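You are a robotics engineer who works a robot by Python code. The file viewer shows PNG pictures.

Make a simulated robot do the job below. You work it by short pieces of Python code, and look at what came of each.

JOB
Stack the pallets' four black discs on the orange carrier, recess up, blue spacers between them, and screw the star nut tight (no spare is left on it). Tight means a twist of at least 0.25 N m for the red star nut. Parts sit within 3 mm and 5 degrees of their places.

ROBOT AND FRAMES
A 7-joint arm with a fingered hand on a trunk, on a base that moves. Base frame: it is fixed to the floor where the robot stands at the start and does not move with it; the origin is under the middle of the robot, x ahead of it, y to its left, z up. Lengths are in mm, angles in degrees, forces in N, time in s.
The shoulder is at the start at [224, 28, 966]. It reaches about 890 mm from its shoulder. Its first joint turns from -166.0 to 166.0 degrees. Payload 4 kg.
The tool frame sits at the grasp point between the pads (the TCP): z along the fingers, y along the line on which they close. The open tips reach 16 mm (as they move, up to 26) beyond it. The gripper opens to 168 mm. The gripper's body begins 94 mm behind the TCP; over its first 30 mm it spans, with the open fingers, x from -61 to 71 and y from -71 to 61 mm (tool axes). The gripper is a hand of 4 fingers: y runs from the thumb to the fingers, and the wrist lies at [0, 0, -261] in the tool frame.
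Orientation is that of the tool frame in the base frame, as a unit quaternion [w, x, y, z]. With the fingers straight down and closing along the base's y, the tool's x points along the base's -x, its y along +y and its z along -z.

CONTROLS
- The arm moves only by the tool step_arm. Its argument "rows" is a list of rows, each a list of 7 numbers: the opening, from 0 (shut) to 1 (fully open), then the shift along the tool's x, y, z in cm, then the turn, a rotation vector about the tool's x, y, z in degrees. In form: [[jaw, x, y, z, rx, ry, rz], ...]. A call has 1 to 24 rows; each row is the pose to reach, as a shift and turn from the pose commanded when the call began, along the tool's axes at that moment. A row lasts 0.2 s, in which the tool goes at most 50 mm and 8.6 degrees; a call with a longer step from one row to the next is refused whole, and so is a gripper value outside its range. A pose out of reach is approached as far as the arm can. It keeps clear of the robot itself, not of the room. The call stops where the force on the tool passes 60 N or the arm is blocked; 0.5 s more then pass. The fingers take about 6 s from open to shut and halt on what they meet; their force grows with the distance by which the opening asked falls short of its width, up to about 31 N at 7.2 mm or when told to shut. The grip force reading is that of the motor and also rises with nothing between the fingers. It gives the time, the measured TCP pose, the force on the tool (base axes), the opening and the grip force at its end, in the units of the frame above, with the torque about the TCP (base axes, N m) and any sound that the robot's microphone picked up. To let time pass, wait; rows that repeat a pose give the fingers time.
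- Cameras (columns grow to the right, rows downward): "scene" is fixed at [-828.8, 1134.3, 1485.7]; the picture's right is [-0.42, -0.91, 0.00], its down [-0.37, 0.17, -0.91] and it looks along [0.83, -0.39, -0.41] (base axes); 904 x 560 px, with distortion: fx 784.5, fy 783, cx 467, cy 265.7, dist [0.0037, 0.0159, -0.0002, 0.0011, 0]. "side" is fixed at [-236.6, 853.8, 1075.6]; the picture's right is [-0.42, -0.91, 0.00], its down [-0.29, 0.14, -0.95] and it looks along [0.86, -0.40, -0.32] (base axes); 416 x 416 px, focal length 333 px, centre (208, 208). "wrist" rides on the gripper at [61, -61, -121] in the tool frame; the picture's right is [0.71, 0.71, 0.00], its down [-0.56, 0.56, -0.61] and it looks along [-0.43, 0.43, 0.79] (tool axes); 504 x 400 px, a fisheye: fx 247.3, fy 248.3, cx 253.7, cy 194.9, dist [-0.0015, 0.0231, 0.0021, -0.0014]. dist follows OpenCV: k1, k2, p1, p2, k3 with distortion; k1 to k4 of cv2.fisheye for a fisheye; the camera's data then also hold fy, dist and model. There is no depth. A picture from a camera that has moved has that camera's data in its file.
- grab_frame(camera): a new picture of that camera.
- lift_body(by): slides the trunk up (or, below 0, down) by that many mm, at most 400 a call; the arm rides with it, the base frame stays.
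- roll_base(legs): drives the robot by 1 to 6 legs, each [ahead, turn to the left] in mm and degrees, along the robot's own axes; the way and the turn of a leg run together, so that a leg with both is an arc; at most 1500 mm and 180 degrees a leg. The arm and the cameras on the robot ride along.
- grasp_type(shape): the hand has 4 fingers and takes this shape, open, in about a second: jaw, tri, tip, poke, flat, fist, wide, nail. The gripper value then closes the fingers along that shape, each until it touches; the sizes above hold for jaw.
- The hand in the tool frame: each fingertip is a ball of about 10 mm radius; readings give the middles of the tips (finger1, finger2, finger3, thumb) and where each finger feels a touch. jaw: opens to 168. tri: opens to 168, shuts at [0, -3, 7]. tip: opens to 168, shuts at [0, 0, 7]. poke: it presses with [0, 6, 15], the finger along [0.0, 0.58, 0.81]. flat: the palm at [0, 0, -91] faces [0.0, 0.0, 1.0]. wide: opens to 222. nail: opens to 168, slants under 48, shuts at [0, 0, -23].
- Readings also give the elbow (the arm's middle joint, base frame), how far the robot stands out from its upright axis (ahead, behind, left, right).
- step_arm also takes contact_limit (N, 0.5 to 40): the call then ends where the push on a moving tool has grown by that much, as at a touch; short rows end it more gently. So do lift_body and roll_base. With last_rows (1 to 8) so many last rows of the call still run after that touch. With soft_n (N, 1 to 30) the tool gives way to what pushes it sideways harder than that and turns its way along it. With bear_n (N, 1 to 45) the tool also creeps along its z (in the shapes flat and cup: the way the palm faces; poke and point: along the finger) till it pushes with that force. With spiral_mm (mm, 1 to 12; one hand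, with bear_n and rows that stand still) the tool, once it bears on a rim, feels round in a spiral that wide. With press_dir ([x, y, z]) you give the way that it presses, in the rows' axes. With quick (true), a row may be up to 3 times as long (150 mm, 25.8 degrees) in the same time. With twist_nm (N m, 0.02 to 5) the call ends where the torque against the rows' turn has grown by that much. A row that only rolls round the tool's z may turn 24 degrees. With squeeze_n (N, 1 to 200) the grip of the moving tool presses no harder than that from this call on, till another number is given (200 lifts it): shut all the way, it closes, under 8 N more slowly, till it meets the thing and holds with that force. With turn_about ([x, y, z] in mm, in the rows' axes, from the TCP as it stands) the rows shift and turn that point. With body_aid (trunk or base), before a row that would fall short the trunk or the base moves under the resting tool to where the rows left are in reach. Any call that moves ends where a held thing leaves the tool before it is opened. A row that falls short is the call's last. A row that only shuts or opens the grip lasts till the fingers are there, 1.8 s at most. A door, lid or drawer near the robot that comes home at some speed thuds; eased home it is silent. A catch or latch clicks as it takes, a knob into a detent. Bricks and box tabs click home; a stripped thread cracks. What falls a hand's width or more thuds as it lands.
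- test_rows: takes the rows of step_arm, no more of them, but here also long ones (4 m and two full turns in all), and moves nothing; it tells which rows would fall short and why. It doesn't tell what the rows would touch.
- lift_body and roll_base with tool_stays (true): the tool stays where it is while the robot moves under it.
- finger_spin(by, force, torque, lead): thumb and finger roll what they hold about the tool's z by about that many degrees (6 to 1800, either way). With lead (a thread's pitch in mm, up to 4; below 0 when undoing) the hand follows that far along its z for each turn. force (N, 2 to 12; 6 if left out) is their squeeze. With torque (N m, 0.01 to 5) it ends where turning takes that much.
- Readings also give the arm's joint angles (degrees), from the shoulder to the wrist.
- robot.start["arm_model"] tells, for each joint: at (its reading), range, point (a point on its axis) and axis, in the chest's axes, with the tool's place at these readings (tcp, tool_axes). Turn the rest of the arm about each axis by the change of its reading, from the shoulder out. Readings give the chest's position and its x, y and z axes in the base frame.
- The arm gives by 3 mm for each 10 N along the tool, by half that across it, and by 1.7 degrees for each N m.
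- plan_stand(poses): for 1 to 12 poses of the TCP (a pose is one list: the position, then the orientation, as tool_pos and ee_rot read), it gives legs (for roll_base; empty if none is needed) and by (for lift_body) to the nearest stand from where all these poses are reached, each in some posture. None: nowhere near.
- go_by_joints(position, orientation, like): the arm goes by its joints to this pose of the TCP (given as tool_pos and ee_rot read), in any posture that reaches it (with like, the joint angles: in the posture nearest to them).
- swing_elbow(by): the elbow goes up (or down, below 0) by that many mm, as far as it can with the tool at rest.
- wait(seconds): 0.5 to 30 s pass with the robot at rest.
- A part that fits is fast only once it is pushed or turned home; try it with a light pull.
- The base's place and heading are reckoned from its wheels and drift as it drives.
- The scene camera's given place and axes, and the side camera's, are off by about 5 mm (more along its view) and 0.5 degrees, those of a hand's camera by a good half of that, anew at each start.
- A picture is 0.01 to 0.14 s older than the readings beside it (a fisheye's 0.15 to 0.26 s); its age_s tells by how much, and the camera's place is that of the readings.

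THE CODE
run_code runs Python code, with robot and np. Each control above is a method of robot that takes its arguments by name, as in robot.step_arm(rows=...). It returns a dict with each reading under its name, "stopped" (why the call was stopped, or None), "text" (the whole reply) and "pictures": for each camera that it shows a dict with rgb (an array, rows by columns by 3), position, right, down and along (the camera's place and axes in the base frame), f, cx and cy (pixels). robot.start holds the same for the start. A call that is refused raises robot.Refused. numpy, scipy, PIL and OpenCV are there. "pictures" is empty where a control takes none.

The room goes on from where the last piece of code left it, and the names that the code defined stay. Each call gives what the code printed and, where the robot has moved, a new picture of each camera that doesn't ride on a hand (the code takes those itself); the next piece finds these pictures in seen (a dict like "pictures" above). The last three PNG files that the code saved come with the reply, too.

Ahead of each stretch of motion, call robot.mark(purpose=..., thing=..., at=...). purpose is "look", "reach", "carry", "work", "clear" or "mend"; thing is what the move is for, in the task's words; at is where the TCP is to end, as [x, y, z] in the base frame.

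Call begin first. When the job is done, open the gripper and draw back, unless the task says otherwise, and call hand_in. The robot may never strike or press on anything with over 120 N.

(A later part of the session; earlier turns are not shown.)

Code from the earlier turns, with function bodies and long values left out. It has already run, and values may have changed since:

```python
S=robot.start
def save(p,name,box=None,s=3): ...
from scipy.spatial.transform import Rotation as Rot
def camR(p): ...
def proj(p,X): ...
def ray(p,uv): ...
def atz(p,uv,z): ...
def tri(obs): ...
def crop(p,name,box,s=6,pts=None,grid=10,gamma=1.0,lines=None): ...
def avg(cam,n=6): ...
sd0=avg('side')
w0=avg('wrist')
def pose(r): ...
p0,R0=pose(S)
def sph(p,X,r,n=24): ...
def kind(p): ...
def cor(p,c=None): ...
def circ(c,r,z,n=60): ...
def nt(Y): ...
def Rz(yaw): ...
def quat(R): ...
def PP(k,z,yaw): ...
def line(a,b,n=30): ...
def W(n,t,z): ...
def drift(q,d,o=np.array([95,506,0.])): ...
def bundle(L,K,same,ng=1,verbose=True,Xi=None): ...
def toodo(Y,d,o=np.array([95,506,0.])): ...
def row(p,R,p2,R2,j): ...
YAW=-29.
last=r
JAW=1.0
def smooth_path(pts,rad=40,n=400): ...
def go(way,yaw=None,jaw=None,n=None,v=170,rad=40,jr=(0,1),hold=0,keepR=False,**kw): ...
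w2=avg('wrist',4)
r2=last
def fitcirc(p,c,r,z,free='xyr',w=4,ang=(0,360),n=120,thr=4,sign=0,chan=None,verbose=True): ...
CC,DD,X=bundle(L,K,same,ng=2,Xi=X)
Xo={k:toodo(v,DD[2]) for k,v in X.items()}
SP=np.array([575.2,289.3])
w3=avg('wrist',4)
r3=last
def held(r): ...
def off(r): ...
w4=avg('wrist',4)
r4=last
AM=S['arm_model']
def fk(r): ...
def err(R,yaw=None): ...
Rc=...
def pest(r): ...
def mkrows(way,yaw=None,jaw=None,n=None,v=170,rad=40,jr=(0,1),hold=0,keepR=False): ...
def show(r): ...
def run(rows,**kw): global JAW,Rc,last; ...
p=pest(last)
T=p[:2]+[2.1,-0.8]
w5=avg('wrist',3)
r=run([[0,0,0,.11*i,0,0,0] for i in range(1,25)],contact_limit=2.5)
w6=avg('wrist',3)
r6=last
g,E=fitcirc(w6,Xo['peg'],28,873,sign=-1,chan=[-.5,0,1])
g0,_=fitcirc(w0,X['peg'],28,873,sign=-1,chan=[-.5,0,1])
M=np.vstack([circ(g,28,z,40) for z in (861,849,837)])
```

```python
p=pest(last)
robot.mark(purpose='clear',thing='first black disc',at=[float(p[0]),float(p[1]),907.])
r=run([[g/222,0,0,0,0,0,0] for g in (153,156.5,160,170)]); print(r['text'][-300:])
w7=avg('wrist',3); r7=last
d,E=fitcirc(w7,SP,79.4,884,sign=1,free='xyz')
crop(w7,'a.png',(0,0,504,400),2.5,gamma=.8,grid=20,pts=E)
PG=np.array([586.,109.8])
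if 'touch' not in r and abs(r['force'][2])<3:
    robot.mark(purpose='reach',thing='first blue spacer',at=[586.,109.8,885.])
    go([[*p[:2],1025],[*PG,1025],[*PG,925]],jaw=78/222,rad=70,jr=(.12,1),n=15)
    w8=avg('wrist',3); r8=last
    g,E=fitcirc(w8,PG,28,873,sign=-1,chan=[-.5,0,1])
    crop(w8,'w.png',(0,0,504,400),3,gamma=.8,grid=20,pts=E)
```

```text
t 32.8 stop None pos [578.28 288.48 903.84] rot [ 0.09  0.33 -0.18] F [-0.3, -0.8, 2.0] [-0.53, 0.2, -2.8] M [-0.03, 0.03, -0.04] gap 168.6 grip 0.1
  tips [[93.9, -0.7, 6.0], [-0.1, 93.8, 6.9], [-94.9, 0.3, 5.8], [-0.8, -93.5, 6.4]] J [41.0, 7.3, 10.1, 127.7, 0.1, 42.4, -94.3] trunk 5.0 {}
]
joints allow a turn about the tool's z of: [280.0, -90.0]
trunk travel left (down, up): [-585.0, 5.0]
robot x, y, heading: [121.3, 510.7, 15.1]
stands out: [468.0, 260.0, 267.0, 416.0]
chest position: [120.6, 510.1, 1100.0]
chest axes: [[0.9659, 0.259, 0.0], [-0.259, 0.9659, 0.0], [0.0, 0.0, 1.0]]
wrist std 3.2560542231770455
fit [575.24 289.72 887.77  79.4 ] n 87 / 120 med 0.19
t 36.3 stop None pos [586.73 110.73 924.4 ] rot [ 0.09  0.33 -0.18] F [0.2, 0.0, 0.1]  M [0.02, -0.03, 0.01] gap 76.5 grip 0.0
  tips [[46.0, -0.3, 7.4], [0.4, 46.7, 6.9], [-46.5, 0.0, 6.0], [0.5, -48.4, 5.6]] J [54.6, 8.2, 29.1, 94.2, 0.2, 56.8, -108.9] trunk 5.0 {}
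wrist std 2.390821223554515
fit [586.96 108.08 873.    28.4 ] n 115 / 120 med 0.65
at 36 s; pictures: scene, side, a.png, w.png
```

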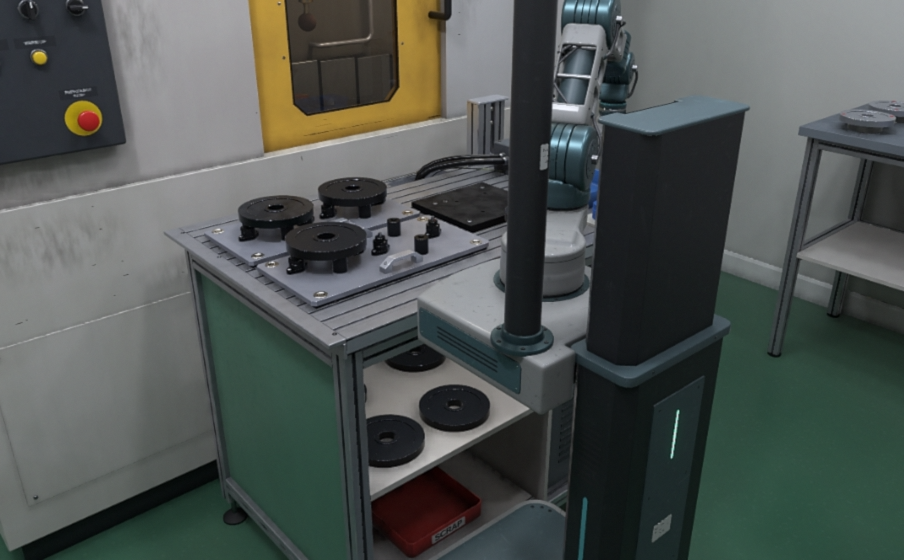

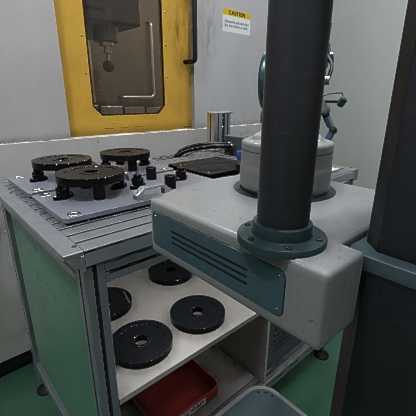

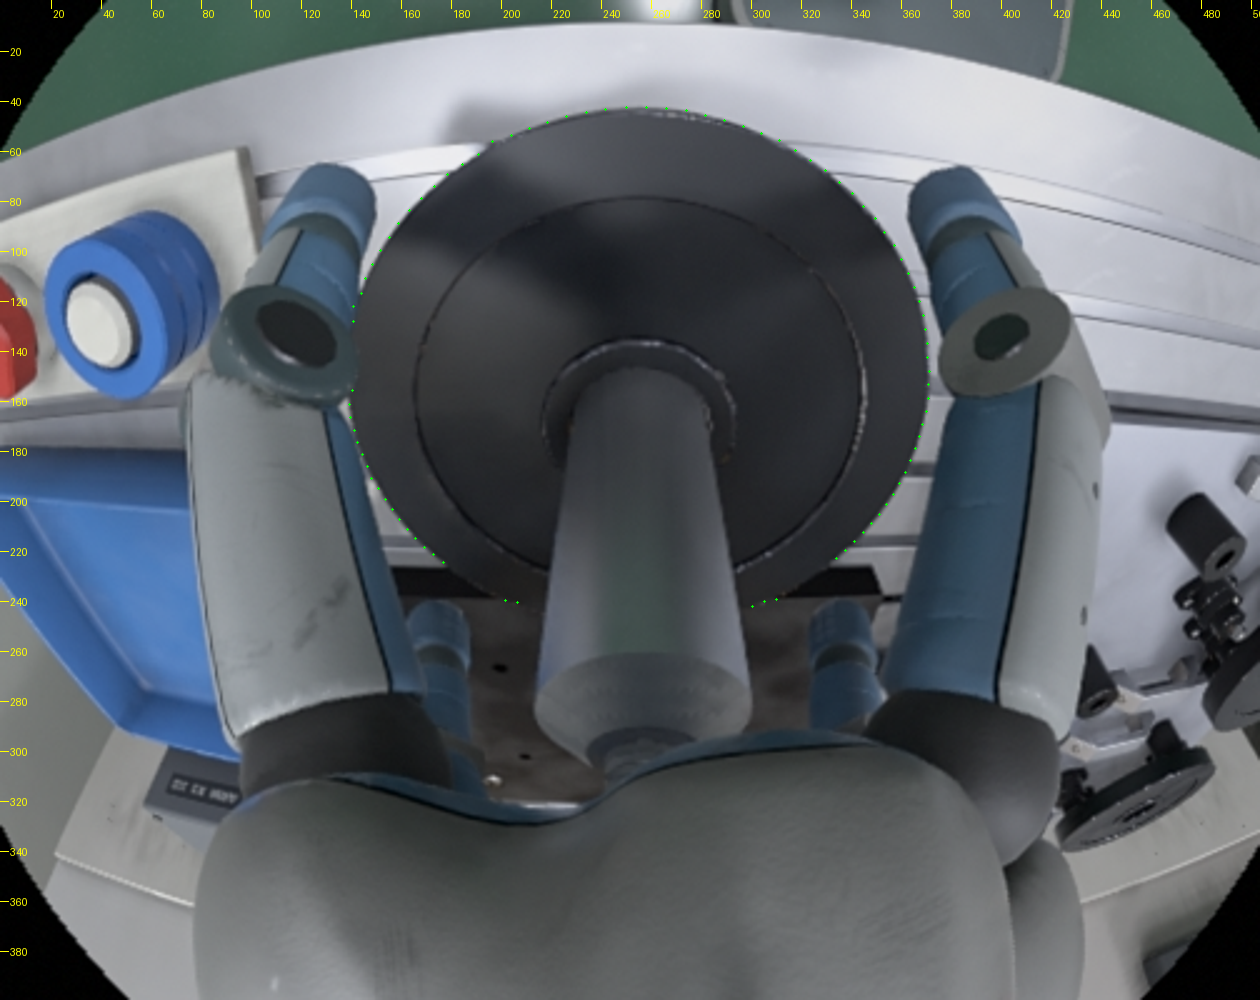

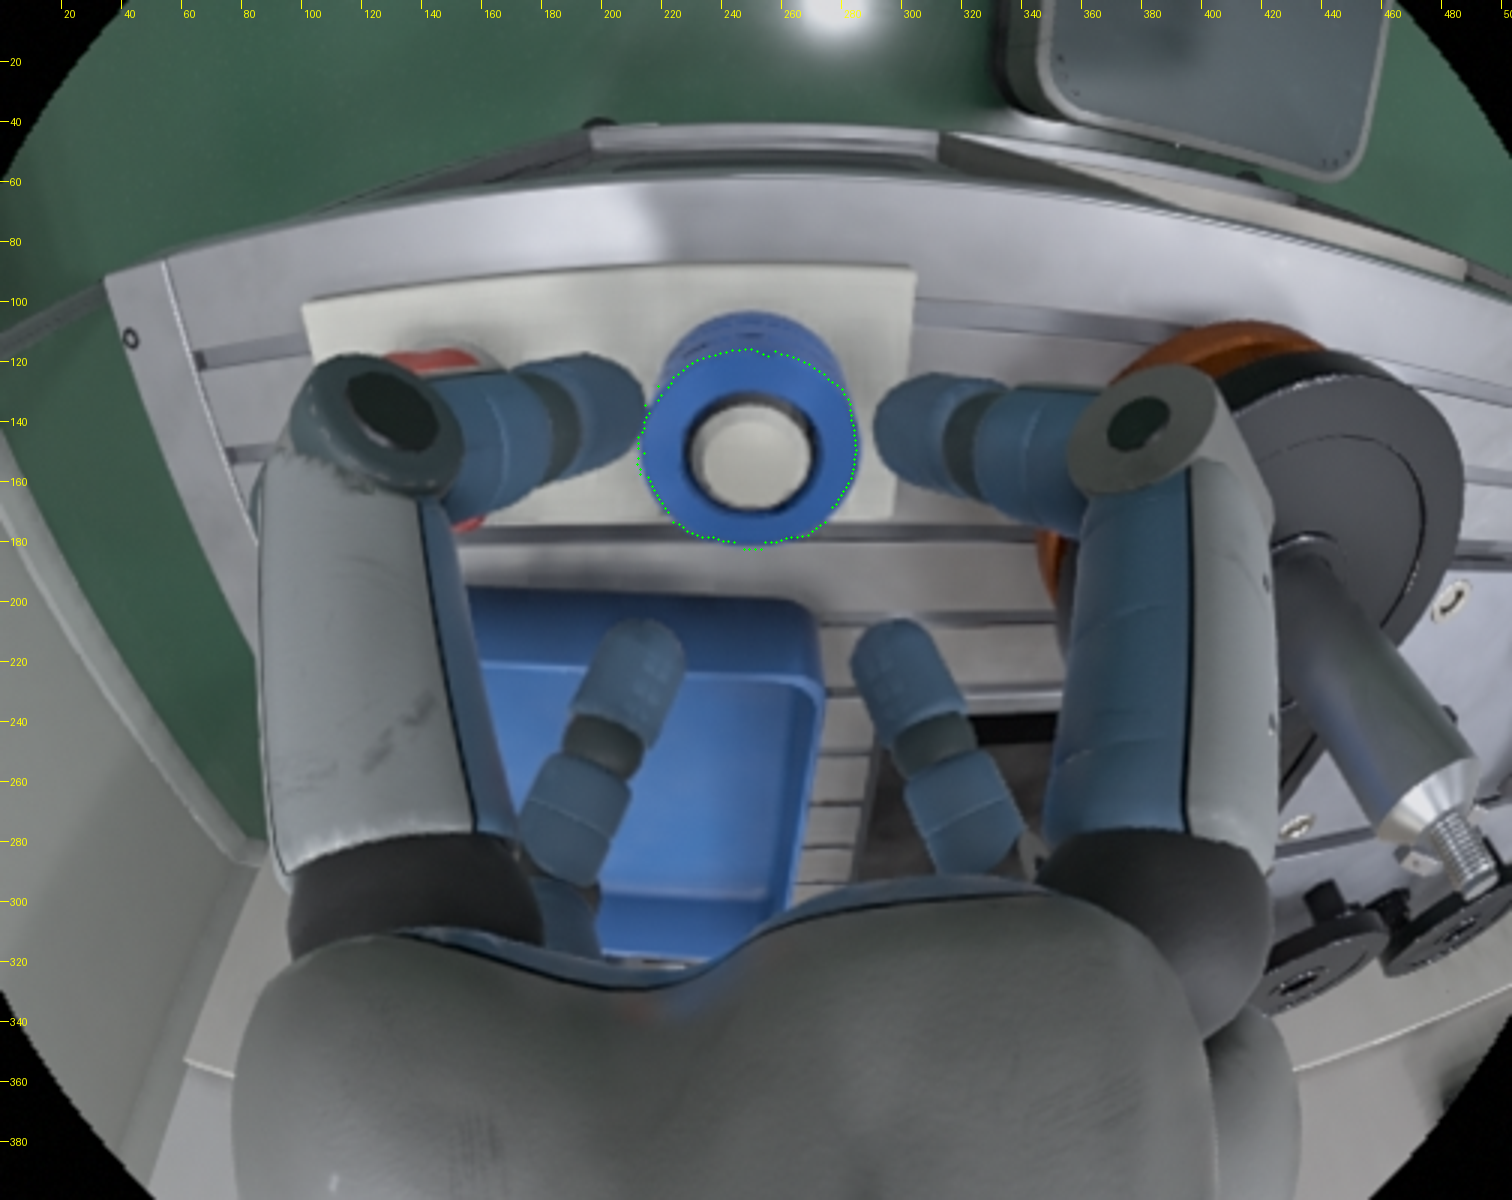

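```python
def fixp(w,r):
    q=dict(w); Rw=camR(w)@camR(w0).T@R0
    pc=w['position']-Rw@[60.6,-60.0,-120.5]; pe=(2*pest(r)+pc)/3
    q['position']=w['position']+(pe-pc); return q
def look(n=3):
    ps=[robot.grab_frame(camera='wrist')['pictures']['wrist'] for _ in range(n)]
    p=dict(ps[-1]); p['rgb']=np.mean([np.asarray(q['rgb'],float) for q in ps],0); return fixp(p,last)
v2,v4,v6,v7,v8=fixp(w2,r2),fixp(w4,r4),fixp(w6,r6),fixp(w7,r7),fixp(w8,r8)
print('plateC',tri([(cor(v4),(147.7,45.8)),(cor(v6),(93.5,59.5)),(cor(v8),(305,88.2))]))
print('plateFar',tri([(cor(v4),(39.5,72)),(cor(v8),(99.5,100))]))
print('tscrew',tri([(cor(v4),(10,83.5)),(cor(v8),(43,112.6))]))
for z in (870,873,876):
    print(z)
    fitcirc(v4,PG,28,z,sign=1,chan=[1,0,0],ang=(230,360),free='xy');fitcirc(v6,PG,28,z,sign=1,chan=[1,0,0],ang=(220,370),free='xy');fitcirc(v8,PG,28,z,sign=1,chan=[1,0,0],ang=(-60,100))
print('collar')
c1,E1=fitcirc(w0,X['tip'],28,866,sign=-1,chan=[0,0,1],ang=(110,350),free='zr',w=2)
c2,E2=fitcirc(v2,SP,28,866,sign=-1,chan=[0,0,1],ang=(0,150),free='zr',w=3)
c3,E3=fitcirc(v8,SP,79.4,887,ang=(60,170),sign=1,free='z')
M=np.vstack([circ(X['tip'],28,869),circ(X['tip'],28,844),circ(X['tip'],75,844),circ(X['tip'],17,971)]+[circ(X[k],79.5,z) for k in 'AB' for z in (900,882)])
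crop(sd0,'a.png',(50,110,300,210),6,gamma=.6,pts=proj(cor(sd0),M))
crop(v8,'b.png',(190,80,320,200),9,gamma=.8,pts=proj(cor(v8),np.vstack([circ([587,108.5],28,z,40) for z in (873,861,849,837)])))
crop(v8,'c.png',(430,230,504,310),12,gamma=.8)
```

```text
plateC (array([534.17, 141.8 , 836.23]), [array([0.  , 0.38]), array([-0.06, -0.52]), array([ 0.03, -0.05])])
plateFar (array([585.11, -40.36, 837.67]), [array([-0.07,  0.15]), array([ 0.11, -0.24])])
tscrew (array([ 609.97, -121.21,  833.87]), [array([-0.2 ,  0.27]), array([ 0.29, -0.42])])
870
fit [587.74 105.12 870.    28.  ] n 116 / 120 med 0.1
fit [589.53 103.85 870.    28.  ] n 118 / 120 med 0.18
fit [589.52 108.4  870.    29.47] n 112 / 120 med 0.18
873
fit [586.55 107.21 873.    28.  ] n 116 / 120 med 0.1
fit [587.4  107.59 873.    28.  ] n 118 / 120 med 0.1
fit [588.05 108.05 873.    28.94] n 112 / 120 med 0.19
876
fit [585.37 109.29 876.    28.  ] n 115 / 120 med 0.1
fit [585.37 111.38 876.    28.  ] n 119 / 120 med 0.11
fit [586.52 107.66 876.    28.44] n 113 / 120 med 0.18
collar
fit [575.9  290.99 869.98  29.81] n 120 / 120 med 0.2
fit [575.2  289.3  867.25  29.01] n 112 / 120 med 0.2
fit [575.2  289.3  886.17  79.4 ] n 90 / 120 med 0.4
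at 36 s; pictures: a.png, b.png, c.png
```

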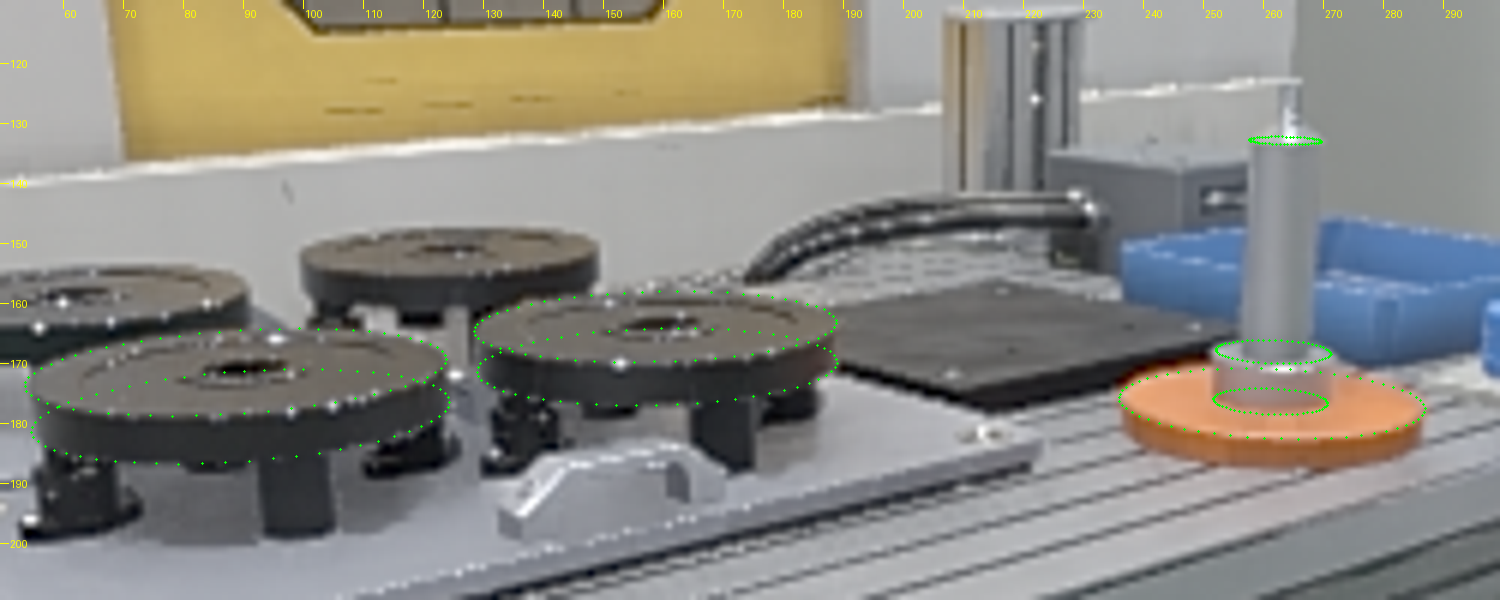

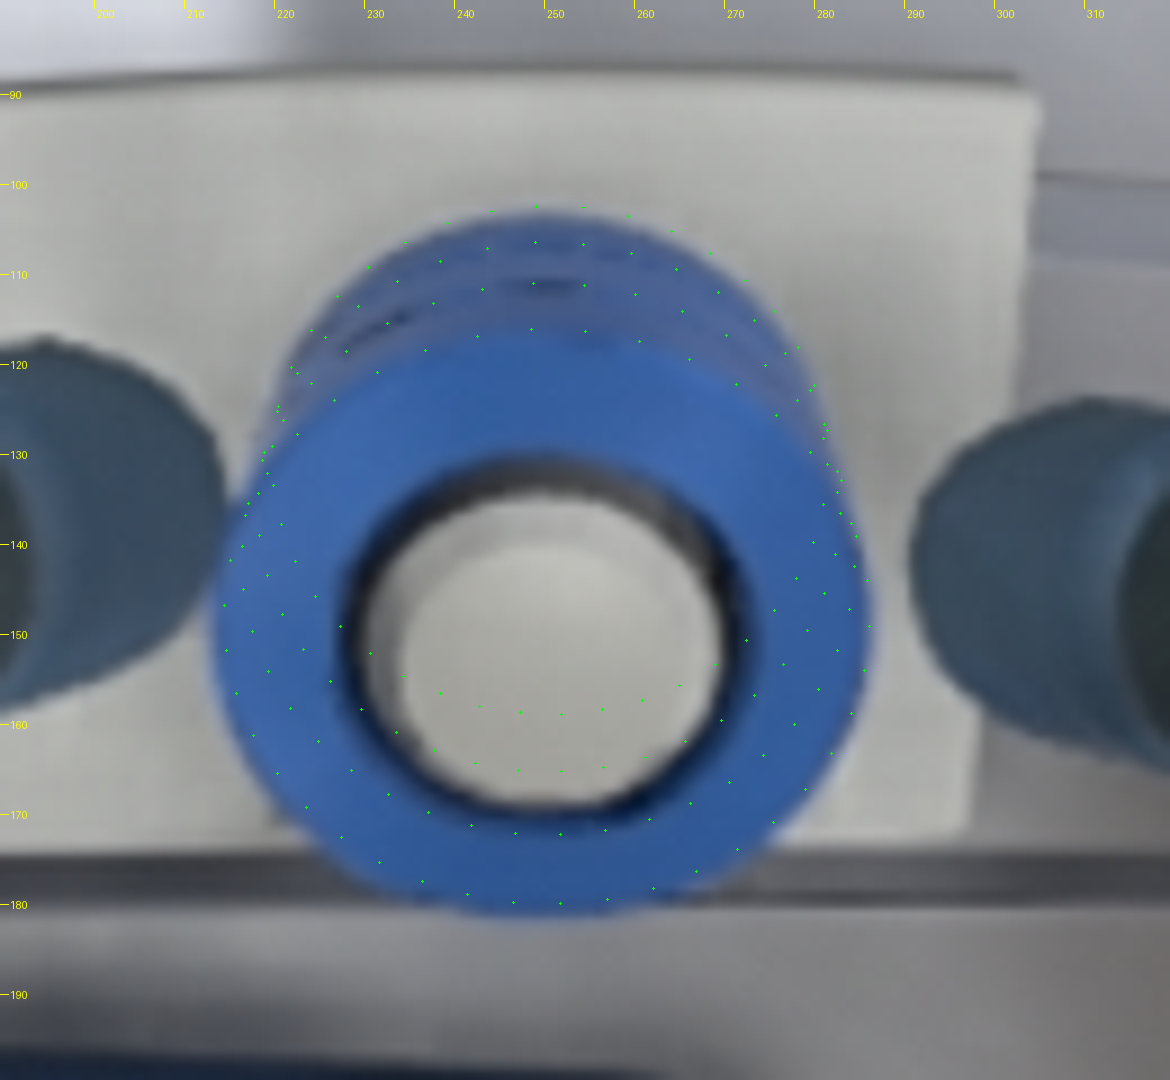

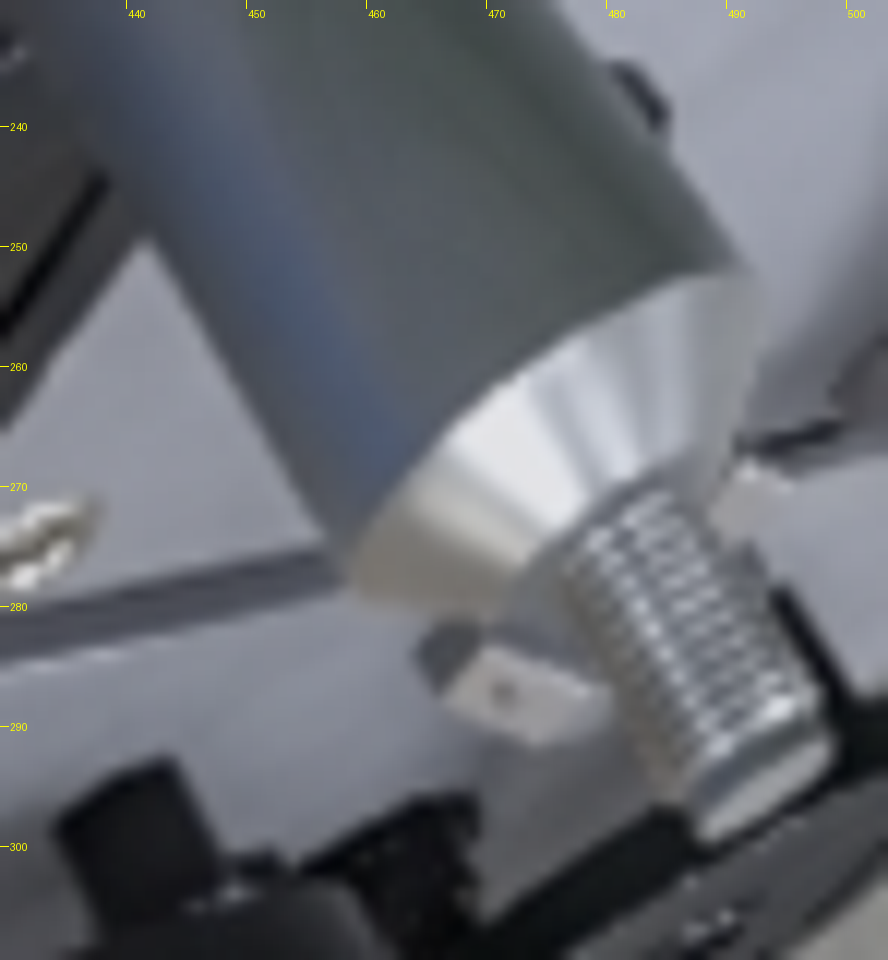

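```python
PG=np.array([587.3,108.2])
robot.mark(purpose='reach',thing='first blue spacer',at=[587.3,108.2,876.])
go([[*PG,900],[*PG,876]],v=70,jaw=72/222)
r=run([[0,0,0,0,0,0,0]]*1,squeeze_n=12)
rg=r; vg=look()
crop(vg,'a.png',(130,90,380,290),5,gamma=.8,grid=20)
```

```text
t 37.6 stop None pos [585.16 109.19 875.53] rot [ 0.17  0.19 -0.18] F [0.5, -0.5, 0.0]  M [0.03, 0.0, -0.02] gap 71.8 grip 0.0
  tips [[45.3, 0.5, 7.1], [0.8, 44.8, 6.1], [-45.0, -0.1, 6.4], [-0.5, -46.3, 6.8]] J [54.7, 8.3, 34.6, 96.2, 0.2, 49.4, -109.0] trunk 5.0 {}
t 39.1 stop None pos [585.16 109.19 875.58] rot [ 0.09  0.33 -0.18] F [0.2, -0.6, 0.2] [-0.14, 0.28, 0.15] M [-0.01, -0.03, -0.03] gap 52.3 grip 12.2
  tips [[35.4, 0.2, 6.6], [-0.4, 36.1, 5.4], [-35.2, -0.1, 6.2], [-0.5, -34.2, 6.2]] J [54.7, 8.3, 34.6, 96.2, 0.2, 49.4, -109.0] trunk 5.0 {'touch': [[27.6, 0.5, 5.9], [0.4, 29.5, 6.4], [-28.0, 0.1, 5.6], [0.1, -27.4, 5.7]]}
at 39 s; pictures: scene, side, a.png
```

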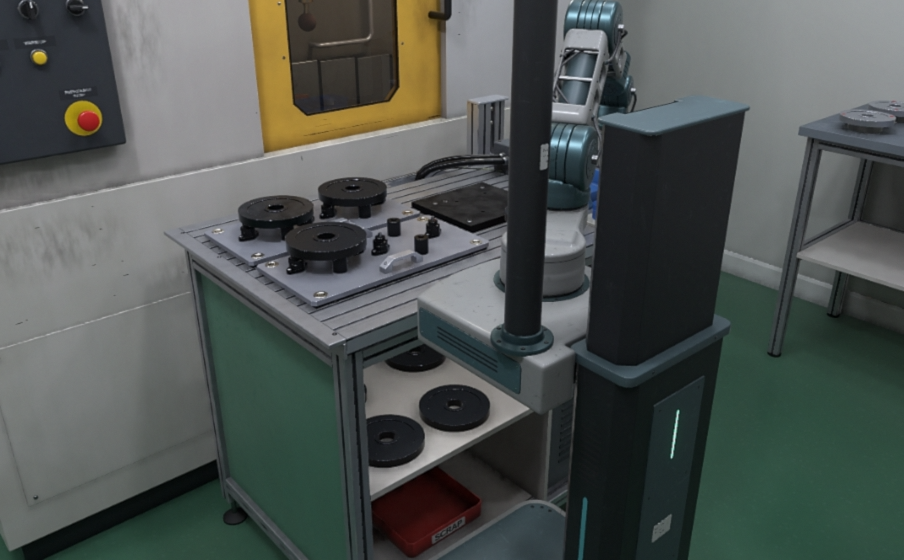

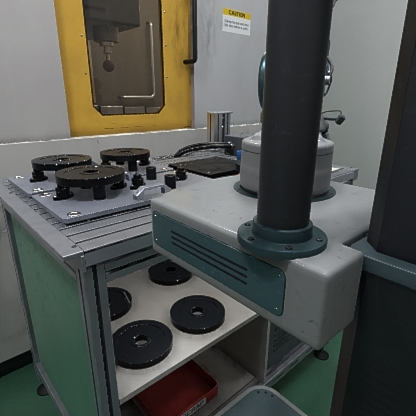

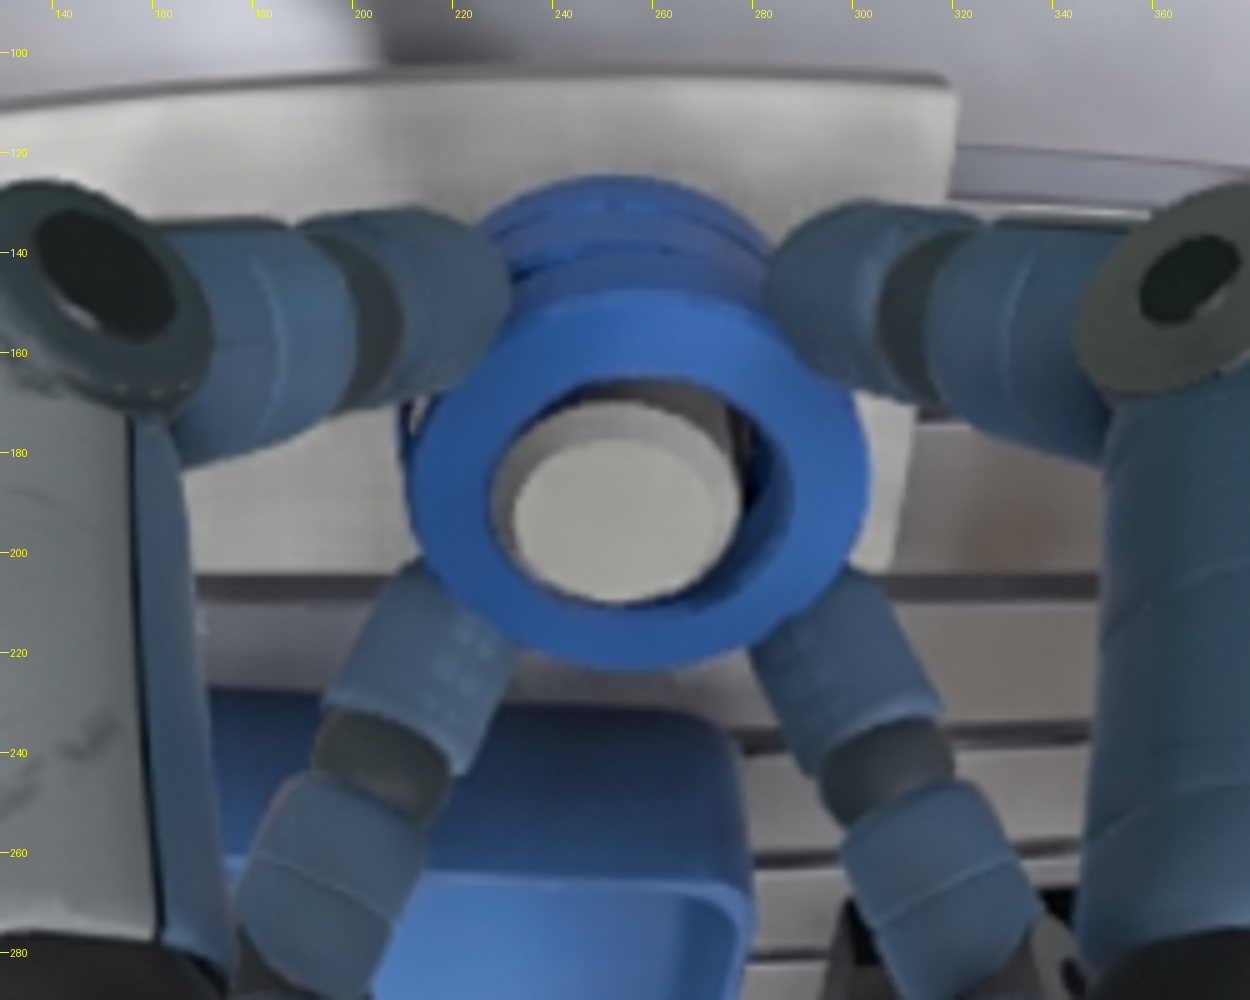

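```python
SPT=np.array([574.4,287.5])
robot.mark(purpose='carry',thing='first blue spacer',at=[574.,287.,906.])
p=pest(last); T=SPT-(Rz(YAW)@off(last))[:2]
go([[*p[:2],1045],[*T,1045],[*T,1018]],v=170,rad=[100,24])
def align(rin,rout,dz,blue):
    v=look(); p=pest(last); c=p+Rz(YAW)@off(last)
    if blue:
        d,E=fitcirc(v,c,rin,p[2]-dz,sign=1,chan=[-1,0,1],ang=(125,270),free='xy',n=40)
        d2,E2=fitcirc(v,c,rout,p[2]-dz,ang=((-15,45),(80,100),(290,312)),free='xy',n=20)
    else:
        d,E=fitcirc(v,c,rout,p[2]-dz,sign=1,free='xyz')
        d2,E2=fitcirc(v,d,60,d[2],thr=2,free='xy')
    s,E3=fitcirc(v,[574.2,288.7],5.7,998.5,w=4,n=30,ang=(-95,125),free='xy')
    crop(v,'w.png',(180,110,330,240),8,gamma=.7,grid=10,pts=np.vstack([E,E2,E3]))
    print('tcp',p,'stud-part',s[:2]-d[:2],s[:2]-d2[:2]); return v,s[:2]-(d[:2]+d2[:2])/2
v,dl=align(18.5,28.3,2,True)
```

```text
t 41.7 stop None pos [ 575.59  284.69 1018.14] rot [ 0.09  0.33 -0.18] F [-0.8, 0.6, 0.3]  M [-0.02, -0.01, 0.02] gap 52.3 grip 11.8
  tips [[35.4, 0.2, 6.6], [-0.4, 36.1, 5.4], [-35.2, -0.1, 6.2], [-0.5, -34.2, 6.2]] J [42.0, 6.5, -2.4, 116.8, 0.3, 65.8, -94.6] trunk 5.0 {'touch': [[28.3, -0.4, 5.7], [-0.7, 29.4, 6.7], [-28.3, -0.4, 5.8], [0.0, -26.7, 6.6]]}
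fit [ 577.43  287.87 1016.14   18.5 ] n 40 / 40 med 0.26
fit [ 577.63  287.1  1016.14   28.3 ] n 60 / 60 med 0.35
fit [574.23 288.33 998.5    5.7 ] n 29 / 30 med 0.18
tcp [ 575.59  284.69 1018.14] stud-part [-3.2   0.46] [-3.4   1.22]
at 42 s; pictures: scene, side, w.png
```

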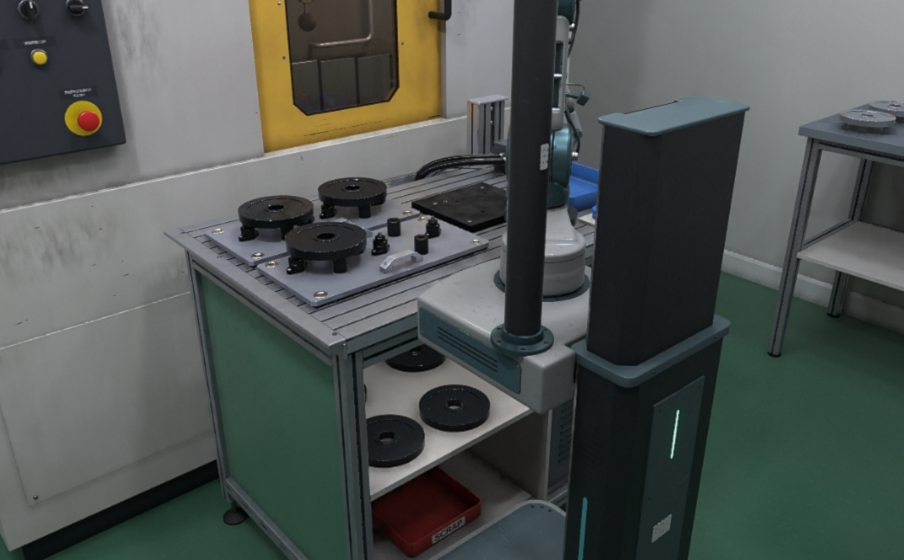

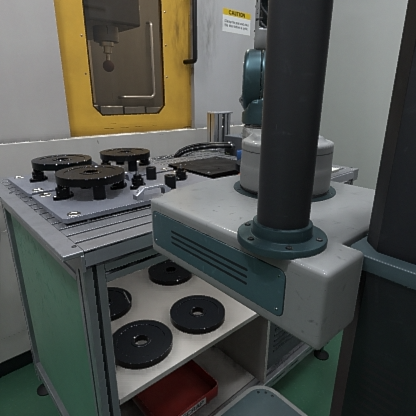

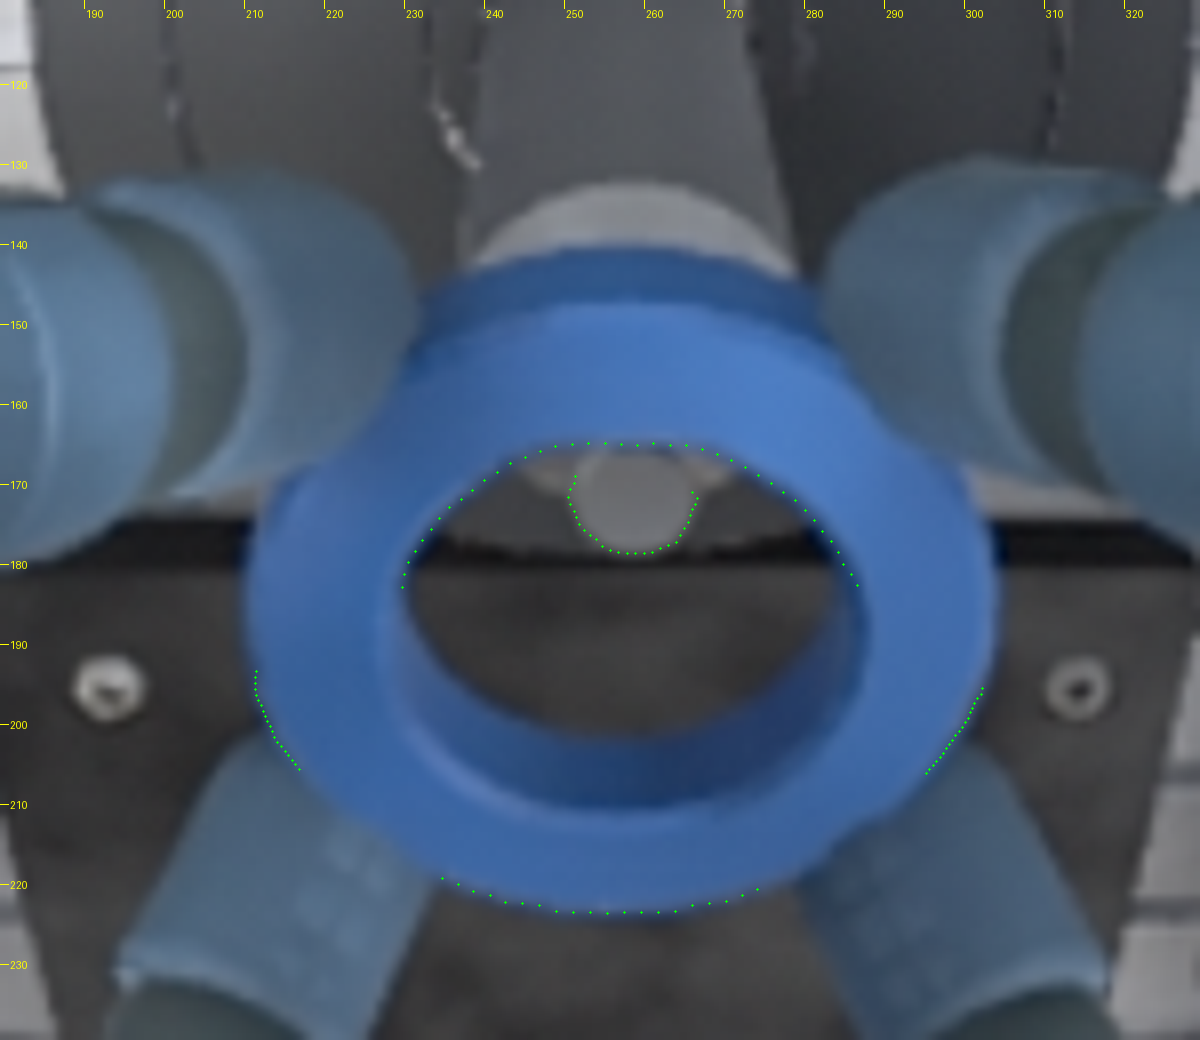

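```python
p=pest(last); T=p[:2]+[-2.1,1.2]
robot.mark(purpose='carry',thing='first blue spacer',at=[float(T[0]),float(T[1]),906.])
r=go([[*T,1005],[*T,906]],n=24,rad=8,contact_limit=5)
v=look(); crop(v,'w.png',(100,40,410,320),4,gamma=.8,grid=20)
```

```text
t 47.1 stop None pos [573.91 286.68 907.72] rot [ 0.06  0.22 -0.18] F [2.1, -1.1, -0.6]  M [0.04, -0.01, 0.03] gap 51.1 grip 12.3
  tips [[35.4, 0.2, 6.6], [-0.4, 36.1, 5.4], [-35.2, -0.1, 6.2], [0.7, -34.3, 6.8]] J [42.0, 6.5, 8.9, 128.4, 0.1, 42.8, -94.5] trunk 5.0 {'touch': [[28.4, 0.2, 6.2], [0.2, 29.1, 5.7], [-28.3, 0.7, 6.1], [-0.2, -26.6, 7.7]]}
at 47 s; pictures: scene, side, w.png
```

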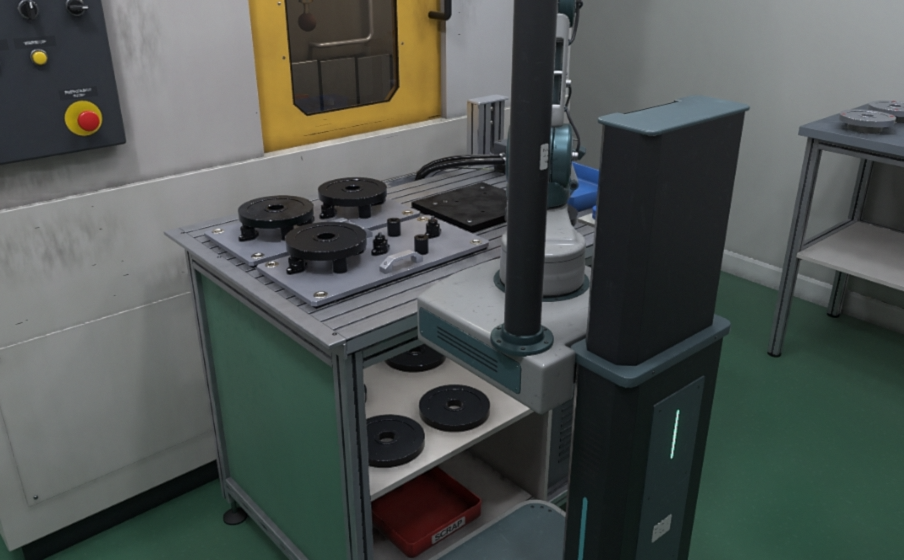

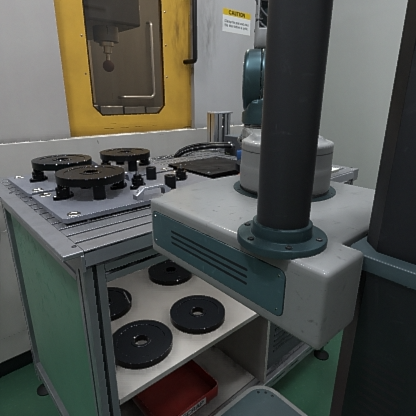

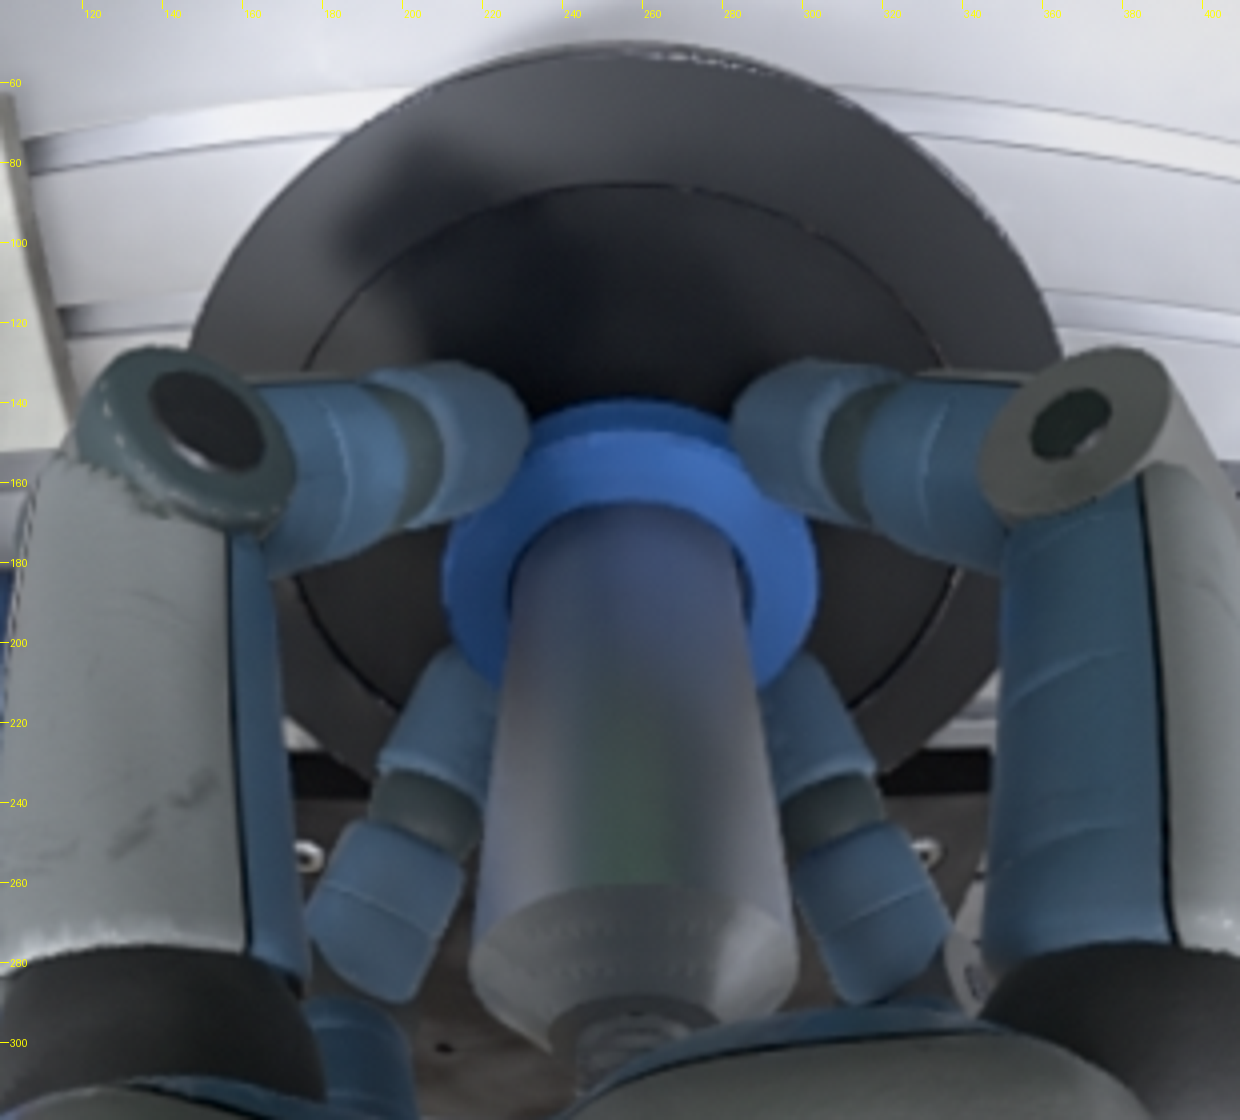

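```python
p=pest(last)
robot.mark(purpose='clear',thing='first blue spacer',at=[float(p[0]),float(p[1]),1030.])
r=run([[68/222,0,0,.1,0,0,0]])
v=look(); g,E=fitcirc(v,SPT,28.5,899,ang=(110,290),free='xyz'); crop(v,'a.png',(100,40,410,320),3,gamma=.8,grid=20,pts=E)
B=np.array([603.,767.5])
robot.mark(purpose='reach',thing='second black disc',at=[603.,767.5,899.])
go([[*p[:2],1045],[*B,1020],[*B,945]],jaw=184/222,rad=[50,110],n=21)
v=look(); b,E=fitcirc(v,B,79.6,900.2,sign=1)
crop(v,'w.png',(0,0,504,400),3,gamma=.8,grid=20,pts=E)
```

```text
t 48.1 stop None pos [571.99 287.33 905.72] rot [ 0.09  0.33 -0.18] F [-0.3, -0.5, 0.1]  M [0.01, 0.02, -0.01] gap 68.0 grip 0.0
  tips [[44.4, 0.1, 7.0], [-0.8, 44.2, 5.9], [-43.8, 0.1, 7.2], [-0.2, -44.6, 7.2]] J [42.1, 6.5, 9.1, 128.6, 0.1, 42.5, -94.5] trunk 5.0 {}
fit [573.69 288.62 901.22  28.5 ] n 115 / 120 med 0.1
t 52.7 stop None pos [603.89 767.16 945.12] rot [ 0.09  0.33 -0.18] F [0.2, 0.4, -0.4]  M [0.01, 0.03, -0.01] gap 184.3 grip 0.0
  tips [[101.1, 0.5, 2.3], [-0.1, 100.9, 1.6], [-100.9, 0.1, 2.3], [0.7, -101.1, 2.0]] J [-12.0, -3.7, 9.0, 119.1, -0.2, 52.1, -30.1] trunk 5.0 {}
fit [602.68 768.62 900.2   79.42] n 116 / 120 med 0.11
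at 53 s; pictures: scene, side, a.png, w.png
```

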